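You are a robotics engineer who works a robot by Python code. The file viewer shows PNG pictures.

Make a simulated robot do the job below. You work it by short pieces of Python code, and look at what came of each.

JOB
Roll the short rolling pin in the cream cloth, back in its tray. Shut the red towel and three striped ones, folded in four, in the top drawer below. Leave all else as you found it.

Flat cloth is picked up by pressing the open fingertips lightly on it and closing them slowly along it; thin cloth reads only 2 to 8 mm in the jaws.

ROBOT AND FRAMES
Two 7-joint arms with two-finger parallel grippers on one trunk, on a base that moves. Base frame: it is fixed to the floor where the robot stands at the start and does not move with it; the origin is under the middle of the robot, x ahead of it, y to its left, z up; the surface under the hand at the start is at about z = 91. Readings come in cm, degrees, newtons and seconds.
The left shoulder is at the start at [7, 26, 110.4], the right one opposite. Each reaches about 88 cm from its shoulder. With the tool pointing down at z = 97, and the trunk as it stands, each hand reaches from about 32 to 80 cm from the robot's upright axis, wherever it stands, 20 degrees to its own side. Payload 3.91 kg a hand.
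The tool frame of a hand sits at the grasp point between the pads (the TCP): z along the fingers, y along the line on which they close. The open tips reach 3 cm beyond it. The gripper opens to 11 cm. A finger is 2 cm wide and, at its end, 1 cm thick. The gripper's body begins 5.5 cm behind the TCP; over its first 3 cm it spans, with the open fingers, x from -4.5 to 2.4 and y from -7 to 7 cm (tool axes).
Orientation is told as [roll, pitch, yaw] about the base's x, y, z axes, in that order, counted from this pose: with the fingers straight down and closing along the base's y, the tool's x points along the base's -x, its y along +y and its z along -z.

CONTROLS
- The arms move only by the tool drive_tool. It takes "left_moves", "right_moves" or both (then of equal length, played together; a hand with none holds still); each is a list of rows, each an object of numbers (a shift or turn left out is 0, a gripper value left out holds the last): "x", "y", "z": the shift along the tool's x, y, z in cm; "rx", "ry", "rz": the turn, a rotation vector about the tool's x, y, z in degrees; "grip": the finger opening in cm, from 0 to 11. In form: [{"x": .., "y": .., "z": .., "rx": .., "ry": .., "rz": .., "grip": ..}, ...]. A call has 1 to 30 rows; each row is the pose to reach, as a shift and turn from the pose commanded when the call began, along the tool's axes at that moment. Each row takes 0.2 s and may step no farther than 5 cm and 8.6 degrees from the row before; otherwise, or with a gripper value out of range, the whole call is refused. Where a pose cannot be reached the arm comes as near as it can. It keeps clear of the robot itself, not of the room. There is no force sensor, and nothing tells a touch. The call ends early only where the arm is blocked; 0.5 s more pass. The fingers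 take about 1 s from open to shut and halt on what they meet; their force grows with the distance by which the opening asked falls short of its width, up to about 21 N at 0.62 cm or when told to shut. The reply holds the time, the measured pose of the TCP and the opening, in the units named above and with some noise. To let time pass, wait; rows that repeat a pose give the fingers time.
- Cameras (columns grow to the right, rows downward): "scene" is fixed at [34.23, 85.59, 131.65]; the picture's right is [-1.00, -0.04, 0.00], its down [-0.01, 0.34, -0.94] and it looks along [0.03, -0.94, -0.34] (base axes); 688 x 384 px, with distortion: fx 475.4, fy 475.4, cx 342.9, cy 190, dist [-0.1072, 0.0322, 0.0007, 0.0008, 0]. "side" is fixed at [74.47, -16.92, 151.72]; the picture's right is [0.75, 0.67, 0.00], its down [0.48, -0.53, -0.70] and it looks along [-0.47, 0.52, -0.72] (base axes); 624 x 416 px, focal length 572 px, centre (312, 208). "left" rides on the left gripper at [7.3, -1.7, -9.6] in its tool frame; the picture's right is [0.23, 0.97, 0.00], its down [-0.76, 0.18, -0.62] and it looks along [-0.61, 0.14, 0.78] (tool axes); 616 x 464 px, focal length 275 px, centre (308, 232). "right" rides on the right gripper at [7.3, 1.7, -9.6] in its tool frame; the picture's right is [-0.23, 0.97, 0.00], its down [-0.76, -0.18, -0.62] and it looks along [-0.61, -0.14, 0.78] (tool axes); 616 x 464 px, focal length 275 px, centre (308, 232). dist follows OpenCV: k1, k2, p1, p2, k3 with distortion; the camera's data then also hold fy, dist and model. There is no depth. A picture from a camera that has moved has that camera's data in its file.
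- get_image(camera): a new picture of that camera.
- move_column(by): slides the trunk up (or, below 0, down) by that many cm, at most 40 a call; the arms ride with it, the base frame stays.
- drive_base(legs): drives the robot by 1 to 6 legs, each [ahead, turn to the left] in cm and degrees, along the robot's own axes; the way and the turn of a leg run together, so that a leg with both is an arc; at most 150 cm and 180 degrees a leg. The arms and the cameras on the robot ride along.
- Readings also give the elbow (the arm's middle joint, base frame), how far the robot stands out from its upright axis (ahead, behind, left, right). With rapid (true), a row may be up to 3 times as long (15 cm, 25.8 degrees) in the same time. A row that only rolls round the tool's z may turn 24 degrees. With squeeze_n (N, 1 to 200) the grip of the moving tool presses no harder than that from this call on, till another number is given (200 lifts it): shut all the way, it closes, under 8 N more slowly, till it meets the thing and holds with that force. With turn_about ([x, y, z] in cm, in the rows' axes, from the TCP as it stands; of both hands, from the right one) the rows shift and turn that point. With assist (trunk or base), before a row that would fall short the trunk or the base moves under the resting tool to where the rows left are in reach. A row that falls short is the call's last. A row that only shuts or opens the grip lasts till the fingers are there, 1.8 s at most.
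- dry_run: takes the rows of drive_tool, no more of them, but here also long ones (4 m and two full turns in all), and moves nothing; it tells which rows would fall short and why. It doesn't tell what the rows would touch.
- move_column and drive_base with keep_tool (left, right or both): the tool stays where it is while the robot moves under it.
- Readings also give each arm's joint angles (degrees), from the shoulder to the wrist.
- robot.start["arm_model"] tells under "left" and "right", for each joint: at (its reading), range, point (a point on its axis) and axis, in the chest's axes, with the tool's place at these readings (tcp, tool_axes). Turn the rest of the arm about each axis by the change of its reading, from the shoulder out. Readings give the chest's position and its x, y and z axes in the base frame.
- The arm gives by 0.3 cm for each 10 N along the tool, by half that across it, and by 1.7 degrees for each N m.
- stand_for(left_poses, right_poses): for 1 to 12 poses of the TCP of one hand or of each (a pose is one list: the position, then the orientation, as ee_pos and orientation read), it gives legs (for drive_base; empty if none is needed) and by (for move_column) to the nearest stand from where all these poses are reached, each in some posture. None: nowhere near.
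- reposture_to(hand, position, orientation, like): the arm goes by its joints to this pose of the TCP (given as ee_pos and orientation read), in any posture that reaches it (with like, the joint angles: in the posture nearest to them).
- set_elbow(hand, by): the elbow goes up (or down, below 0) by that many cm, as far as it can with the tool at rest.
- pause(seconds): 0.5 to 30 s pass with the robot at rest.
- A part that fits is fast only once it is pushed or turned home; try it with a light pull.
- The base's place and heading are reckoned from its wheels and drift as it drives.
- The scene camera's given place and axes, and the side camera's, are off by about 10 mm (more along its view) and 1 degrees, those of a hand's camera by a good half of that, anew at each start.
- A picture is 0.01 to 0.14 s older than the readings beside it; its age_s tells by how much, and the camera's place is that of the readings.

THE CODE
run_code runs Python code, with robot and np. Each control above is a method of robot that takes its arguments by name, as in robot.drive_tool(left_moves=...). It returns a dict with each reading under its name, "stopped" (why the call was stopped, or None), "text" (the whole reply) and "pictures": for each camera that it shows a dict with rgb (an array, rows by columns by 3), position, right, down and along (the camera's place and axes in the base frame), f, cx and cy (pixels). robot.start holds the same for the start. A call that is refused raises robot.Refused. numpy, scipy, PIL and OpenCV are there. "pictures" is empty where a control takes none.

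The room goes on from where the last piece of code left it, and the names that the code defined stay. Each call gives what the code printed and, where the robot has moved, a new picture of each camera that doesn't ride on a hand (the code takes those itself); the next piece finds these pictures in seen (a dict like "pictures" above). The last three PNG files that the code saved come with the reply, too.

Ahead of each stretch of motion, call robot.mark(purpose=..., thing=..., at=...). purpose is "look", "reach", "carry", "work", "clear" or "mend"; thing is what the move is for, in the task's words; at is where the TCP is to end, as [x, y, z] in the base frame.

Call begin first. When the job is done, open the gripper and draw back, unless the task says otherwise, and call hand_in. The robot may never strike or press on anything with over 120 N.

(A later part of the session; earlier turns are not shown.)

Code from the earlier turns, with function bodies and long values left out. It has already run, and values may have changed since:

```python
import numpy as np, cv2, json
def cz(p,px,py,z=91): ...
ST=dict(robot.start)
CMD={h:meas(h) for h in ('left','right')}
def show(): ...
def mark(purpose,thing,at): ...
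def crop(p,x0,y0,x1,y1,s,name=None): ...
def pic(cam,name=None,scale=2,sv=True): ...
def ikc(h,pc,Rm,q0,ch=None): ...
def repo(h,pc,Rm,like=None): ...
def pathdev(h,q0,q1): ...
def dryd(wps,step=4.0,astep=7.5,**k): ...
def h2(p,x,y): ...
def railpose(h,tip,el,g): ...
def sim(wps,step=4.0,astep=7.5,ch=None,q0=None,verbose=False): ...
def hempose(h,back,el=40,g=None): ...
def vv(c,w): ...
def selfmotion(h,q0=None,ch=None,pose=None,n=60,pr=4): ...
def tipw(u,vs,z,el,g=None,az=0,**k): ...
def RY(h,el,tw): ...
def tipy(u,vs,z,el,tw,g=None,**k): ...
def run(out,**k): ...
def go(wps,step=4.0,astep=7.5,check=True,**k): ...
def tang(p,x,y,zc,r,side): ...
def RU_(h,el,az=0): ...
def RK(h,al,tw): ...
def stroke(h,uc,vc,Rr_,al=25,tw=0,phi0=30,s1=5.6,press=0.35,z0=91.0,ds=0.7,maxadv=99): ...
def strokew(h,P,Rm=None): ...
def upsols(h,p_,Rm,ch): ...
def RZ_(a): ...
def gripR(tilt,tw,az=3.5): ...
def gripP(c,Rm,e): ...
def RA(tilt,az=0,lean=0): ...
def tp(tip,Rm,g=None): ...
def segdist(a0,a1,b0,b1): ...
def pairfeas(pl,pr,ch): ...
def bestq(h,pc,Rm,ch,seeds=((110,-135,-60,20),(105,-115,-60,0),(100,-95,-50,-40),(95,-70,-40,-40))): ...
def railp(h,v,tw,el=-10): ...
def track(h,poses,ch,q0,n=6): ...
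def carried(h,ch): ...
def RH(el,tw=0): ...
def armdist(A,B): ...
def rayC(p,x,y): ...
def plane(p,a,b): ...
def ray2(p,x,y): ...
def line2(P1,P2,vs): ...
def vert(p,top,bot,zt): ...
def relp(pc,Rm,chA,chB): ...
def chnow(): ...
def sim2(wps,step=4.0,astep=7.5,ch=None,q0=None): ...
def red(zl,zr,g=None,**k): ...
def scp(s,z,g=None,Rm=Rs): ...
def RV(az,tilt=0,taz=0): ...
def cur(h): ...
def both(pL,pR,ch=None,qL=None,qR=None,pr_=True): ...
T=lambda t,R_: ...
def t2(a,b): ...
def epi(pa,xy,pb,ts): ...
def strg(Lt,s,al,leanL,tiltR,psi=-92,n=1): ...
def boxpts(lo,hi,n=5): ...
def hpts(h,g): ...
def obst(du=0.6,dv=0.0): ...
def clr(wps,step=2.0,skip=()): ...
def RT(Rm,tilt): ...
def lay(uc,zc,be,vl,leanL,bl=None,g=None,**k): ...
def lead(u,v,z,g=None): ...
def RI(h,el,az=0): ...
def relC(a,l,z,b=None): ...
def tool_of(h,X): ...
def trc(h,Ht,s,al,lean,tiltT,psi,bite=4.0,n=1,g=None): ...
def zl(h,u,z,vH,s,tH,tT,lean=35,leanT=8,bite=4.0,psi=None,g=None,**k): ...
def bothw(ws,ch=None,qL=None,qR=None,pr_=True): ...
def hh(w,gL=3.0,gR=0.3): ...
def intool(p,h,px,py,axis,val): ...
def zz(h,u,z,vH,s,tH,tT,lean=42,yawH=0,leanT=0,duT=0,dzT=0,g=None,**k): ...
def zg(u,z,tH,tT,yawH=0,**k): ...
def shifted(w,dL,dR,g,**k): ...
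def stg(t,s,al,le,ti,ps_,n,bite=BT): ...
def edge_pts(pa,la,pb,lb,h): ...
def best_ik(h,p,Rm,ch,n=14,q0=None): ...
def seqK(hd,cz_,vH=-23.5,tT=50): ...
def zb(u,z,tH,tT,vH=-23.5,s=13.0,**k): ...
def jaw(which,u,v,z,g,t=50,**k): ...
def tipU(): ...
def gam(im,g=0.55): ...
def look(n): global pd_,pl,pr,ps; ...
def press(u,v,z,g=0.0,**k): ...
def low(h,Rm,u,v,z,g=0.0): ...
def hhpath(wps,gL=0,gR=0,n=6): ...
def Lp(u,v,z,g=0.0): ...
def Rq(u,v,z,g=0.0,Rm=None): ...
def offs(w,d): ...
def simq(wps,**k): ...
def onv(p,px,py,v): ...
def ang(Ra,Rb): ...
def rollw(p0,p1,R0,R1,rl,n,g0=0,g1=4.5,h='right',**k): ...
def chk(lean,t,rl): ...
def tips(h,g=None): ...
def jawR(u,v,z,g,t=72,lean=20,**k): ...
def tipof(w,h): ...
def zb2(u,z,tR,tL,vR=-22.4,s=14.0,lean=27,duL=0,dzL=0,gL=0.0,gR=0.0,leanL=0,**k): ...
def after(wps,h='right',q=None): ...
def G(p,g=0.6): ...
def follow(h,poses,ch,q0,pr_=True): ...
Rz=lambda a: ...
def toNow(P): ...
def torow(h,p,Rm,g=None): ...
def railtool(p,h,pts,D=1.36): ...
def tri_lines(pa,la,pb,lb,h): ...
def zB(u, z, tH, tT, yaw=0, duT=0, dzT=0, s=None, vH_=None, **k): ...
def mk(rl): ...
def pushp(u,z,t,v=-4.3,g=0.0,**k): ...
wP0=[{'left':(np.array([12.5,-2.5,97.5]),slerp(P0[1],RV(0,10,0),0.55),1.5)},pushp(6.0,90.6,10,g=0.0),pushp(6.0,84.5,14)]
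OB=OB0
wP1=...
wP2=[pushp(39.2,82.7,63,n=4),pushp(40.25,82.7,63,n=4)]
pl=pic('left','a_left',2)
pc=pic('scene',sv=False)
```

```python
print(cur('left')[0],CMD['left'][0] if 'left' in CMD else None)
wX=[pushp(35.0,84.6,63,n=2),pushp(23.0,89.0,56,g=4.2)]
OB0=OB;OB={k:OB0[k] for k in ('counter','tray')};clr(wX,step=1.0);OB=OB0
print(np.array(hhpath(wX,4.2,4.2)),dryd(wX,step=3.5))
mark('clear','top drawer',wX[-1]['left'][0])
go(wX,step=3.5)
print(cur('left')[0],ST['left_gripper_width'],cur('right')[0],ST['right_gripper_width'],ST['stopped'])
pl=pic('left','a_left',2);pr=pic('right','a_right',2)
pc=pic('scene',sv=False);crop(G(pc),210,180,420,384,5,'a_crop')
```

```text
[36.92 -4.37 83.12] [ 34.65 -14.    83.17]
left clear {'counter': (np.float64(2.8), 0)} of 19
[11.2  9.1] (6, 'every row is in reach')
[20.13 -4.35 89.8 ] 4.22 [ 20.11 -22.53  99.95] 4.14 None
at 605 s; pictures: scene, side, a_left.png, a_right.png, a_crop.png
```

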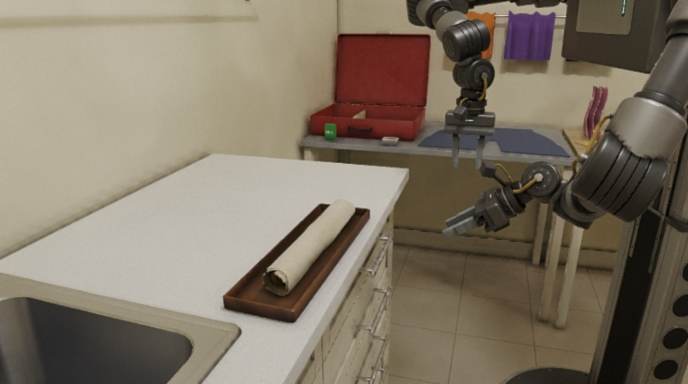

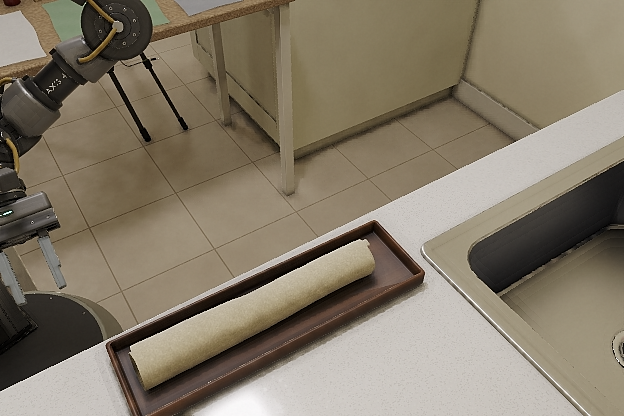

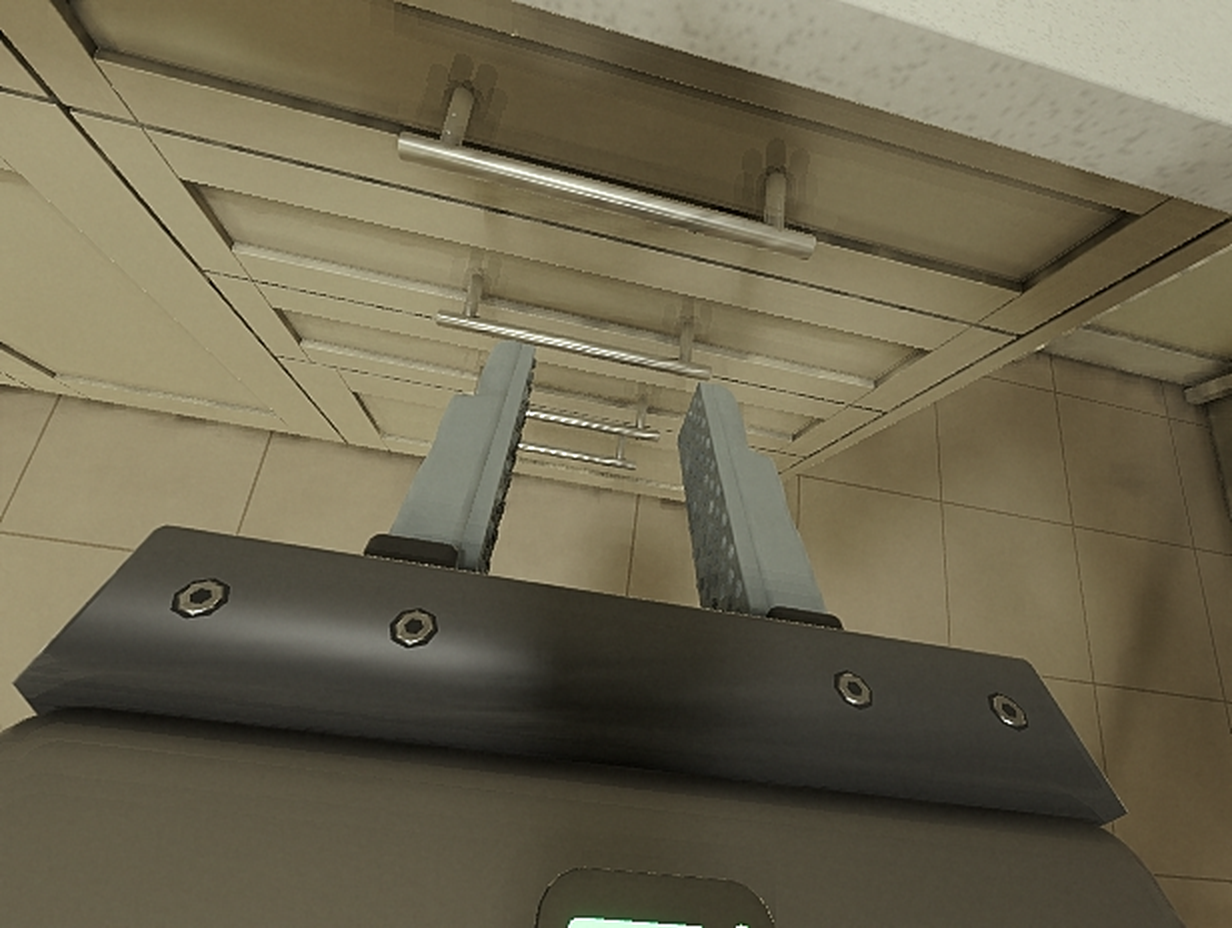

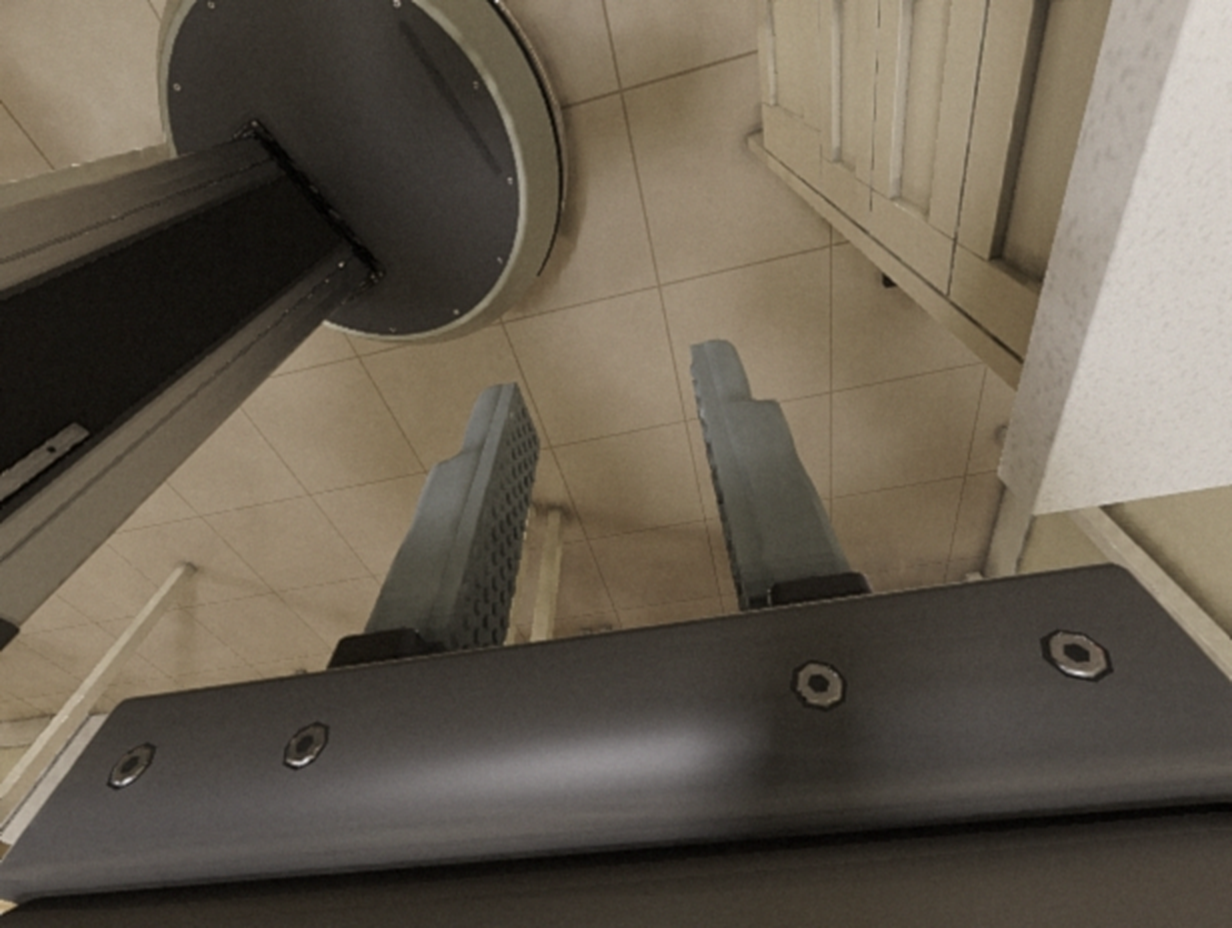

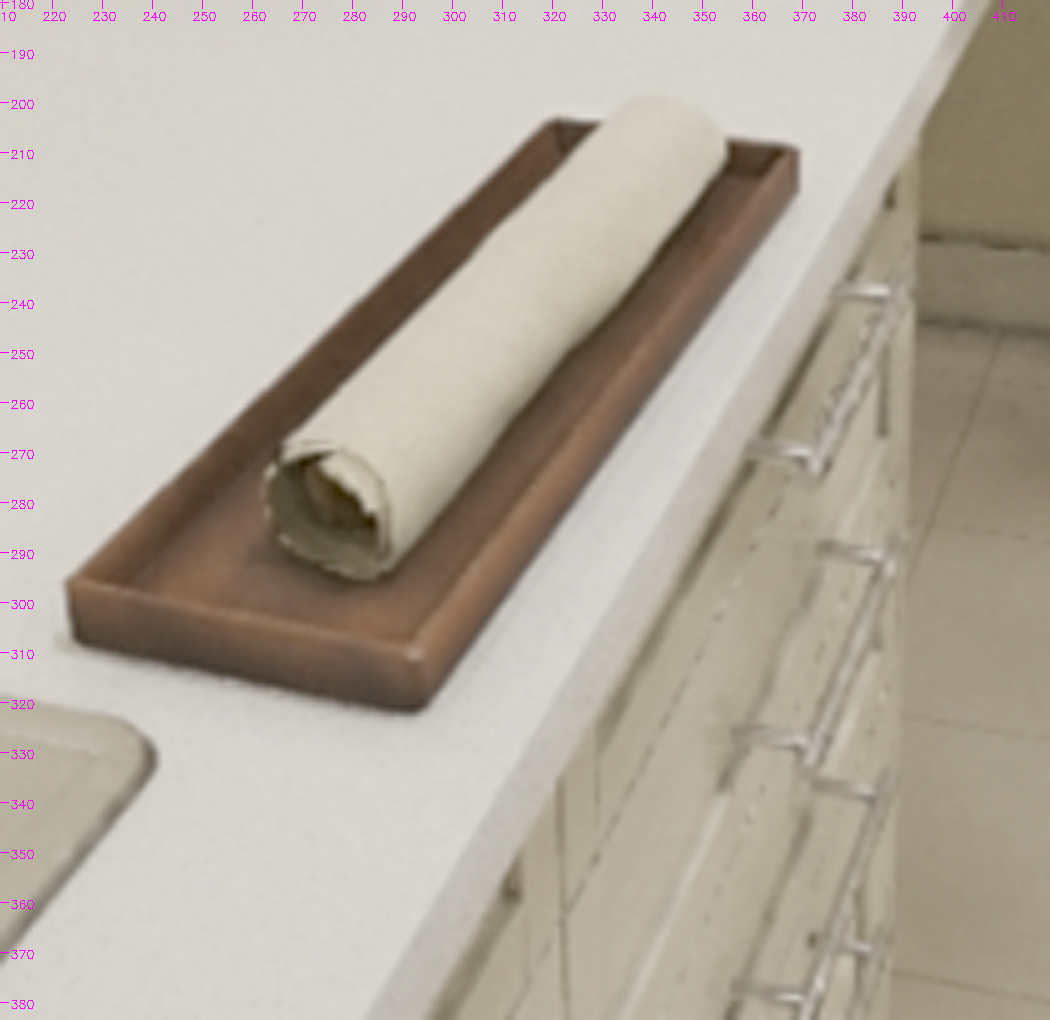

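```python
from PIL import Image
P0s=robot.start['pictures'];ps=pic('side',sv=False);pc=pic('scene',sv=False)
Image.fromarray(np.vstack([P0s['scene']['rgb'],pc['rgb']]).astype('uint8')).resize((1376,1536)).save('cmp_scene.png')
Image.fromarray(np.hstack([P0s['side']['rgb'],ps['rgb']]).astype('uint8')).resize((1872,624)).save('cmp_side.png')
print('handle',cz(pl,230,78,80.55),cz(pl,385,119,80.55))
```

```text
handle [36.13  3.24 80.55] [ 36.04 -11.77  80.55]
at 605 s; pictures: cmp_scene.png, cmp_side.png
```

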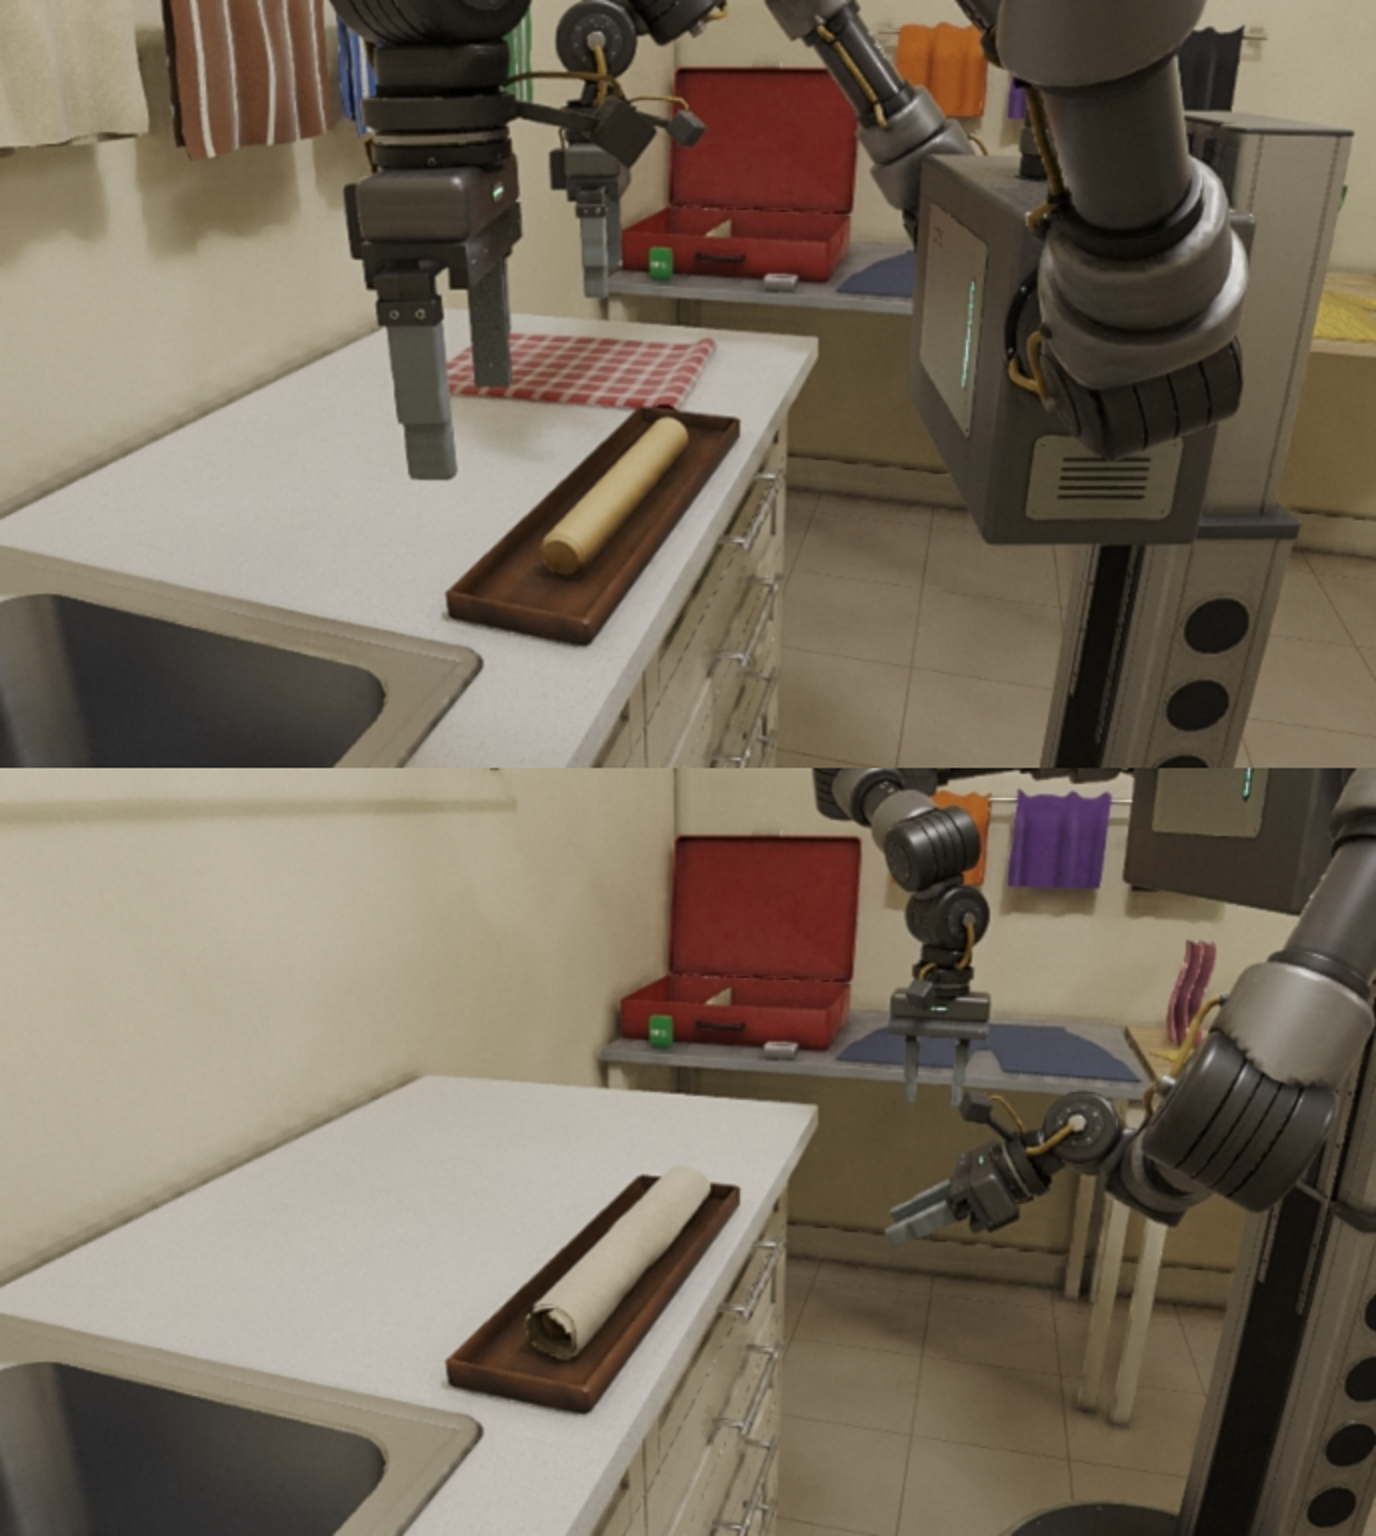

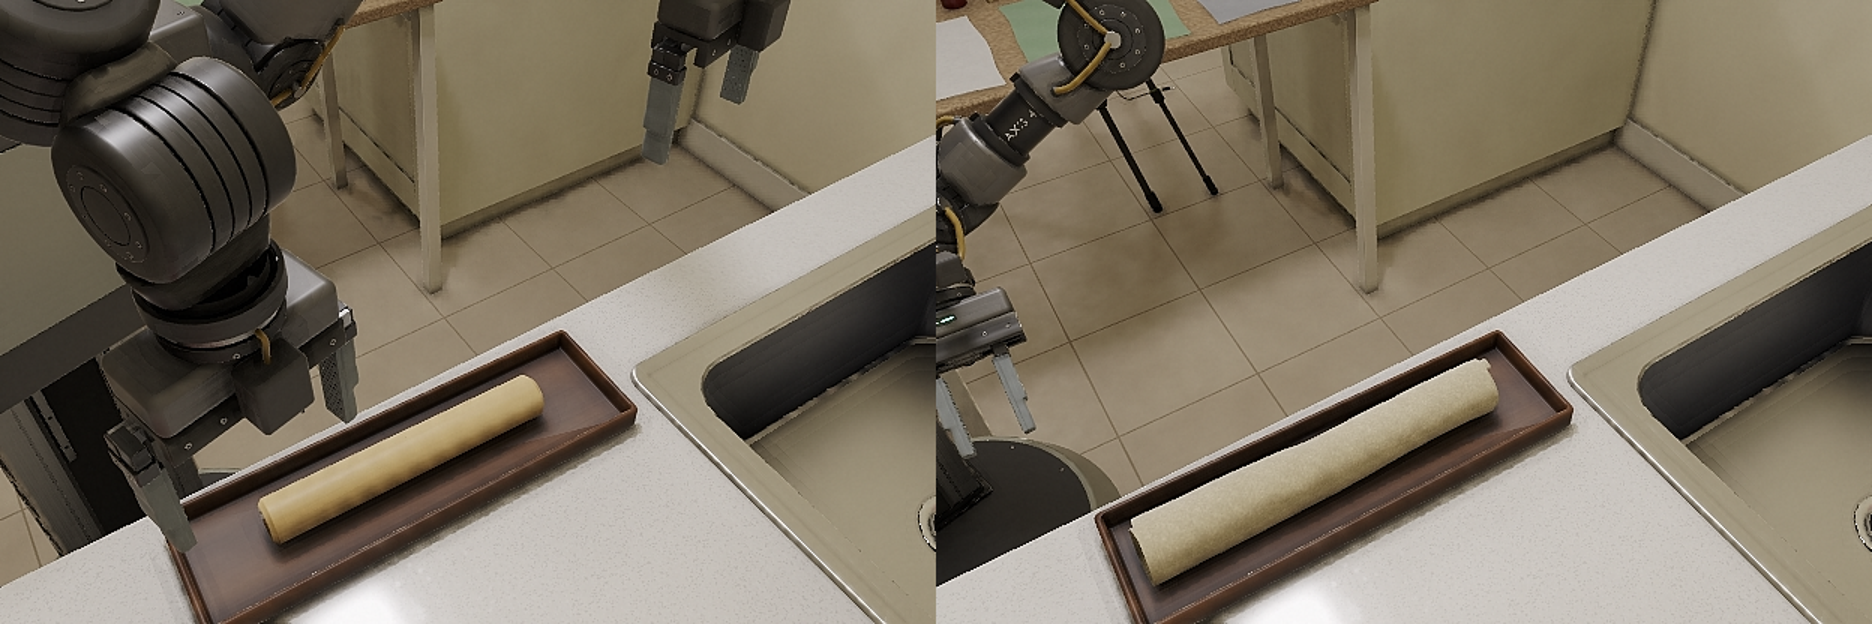

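Request:
hand_in()

```text
Handed in.
```

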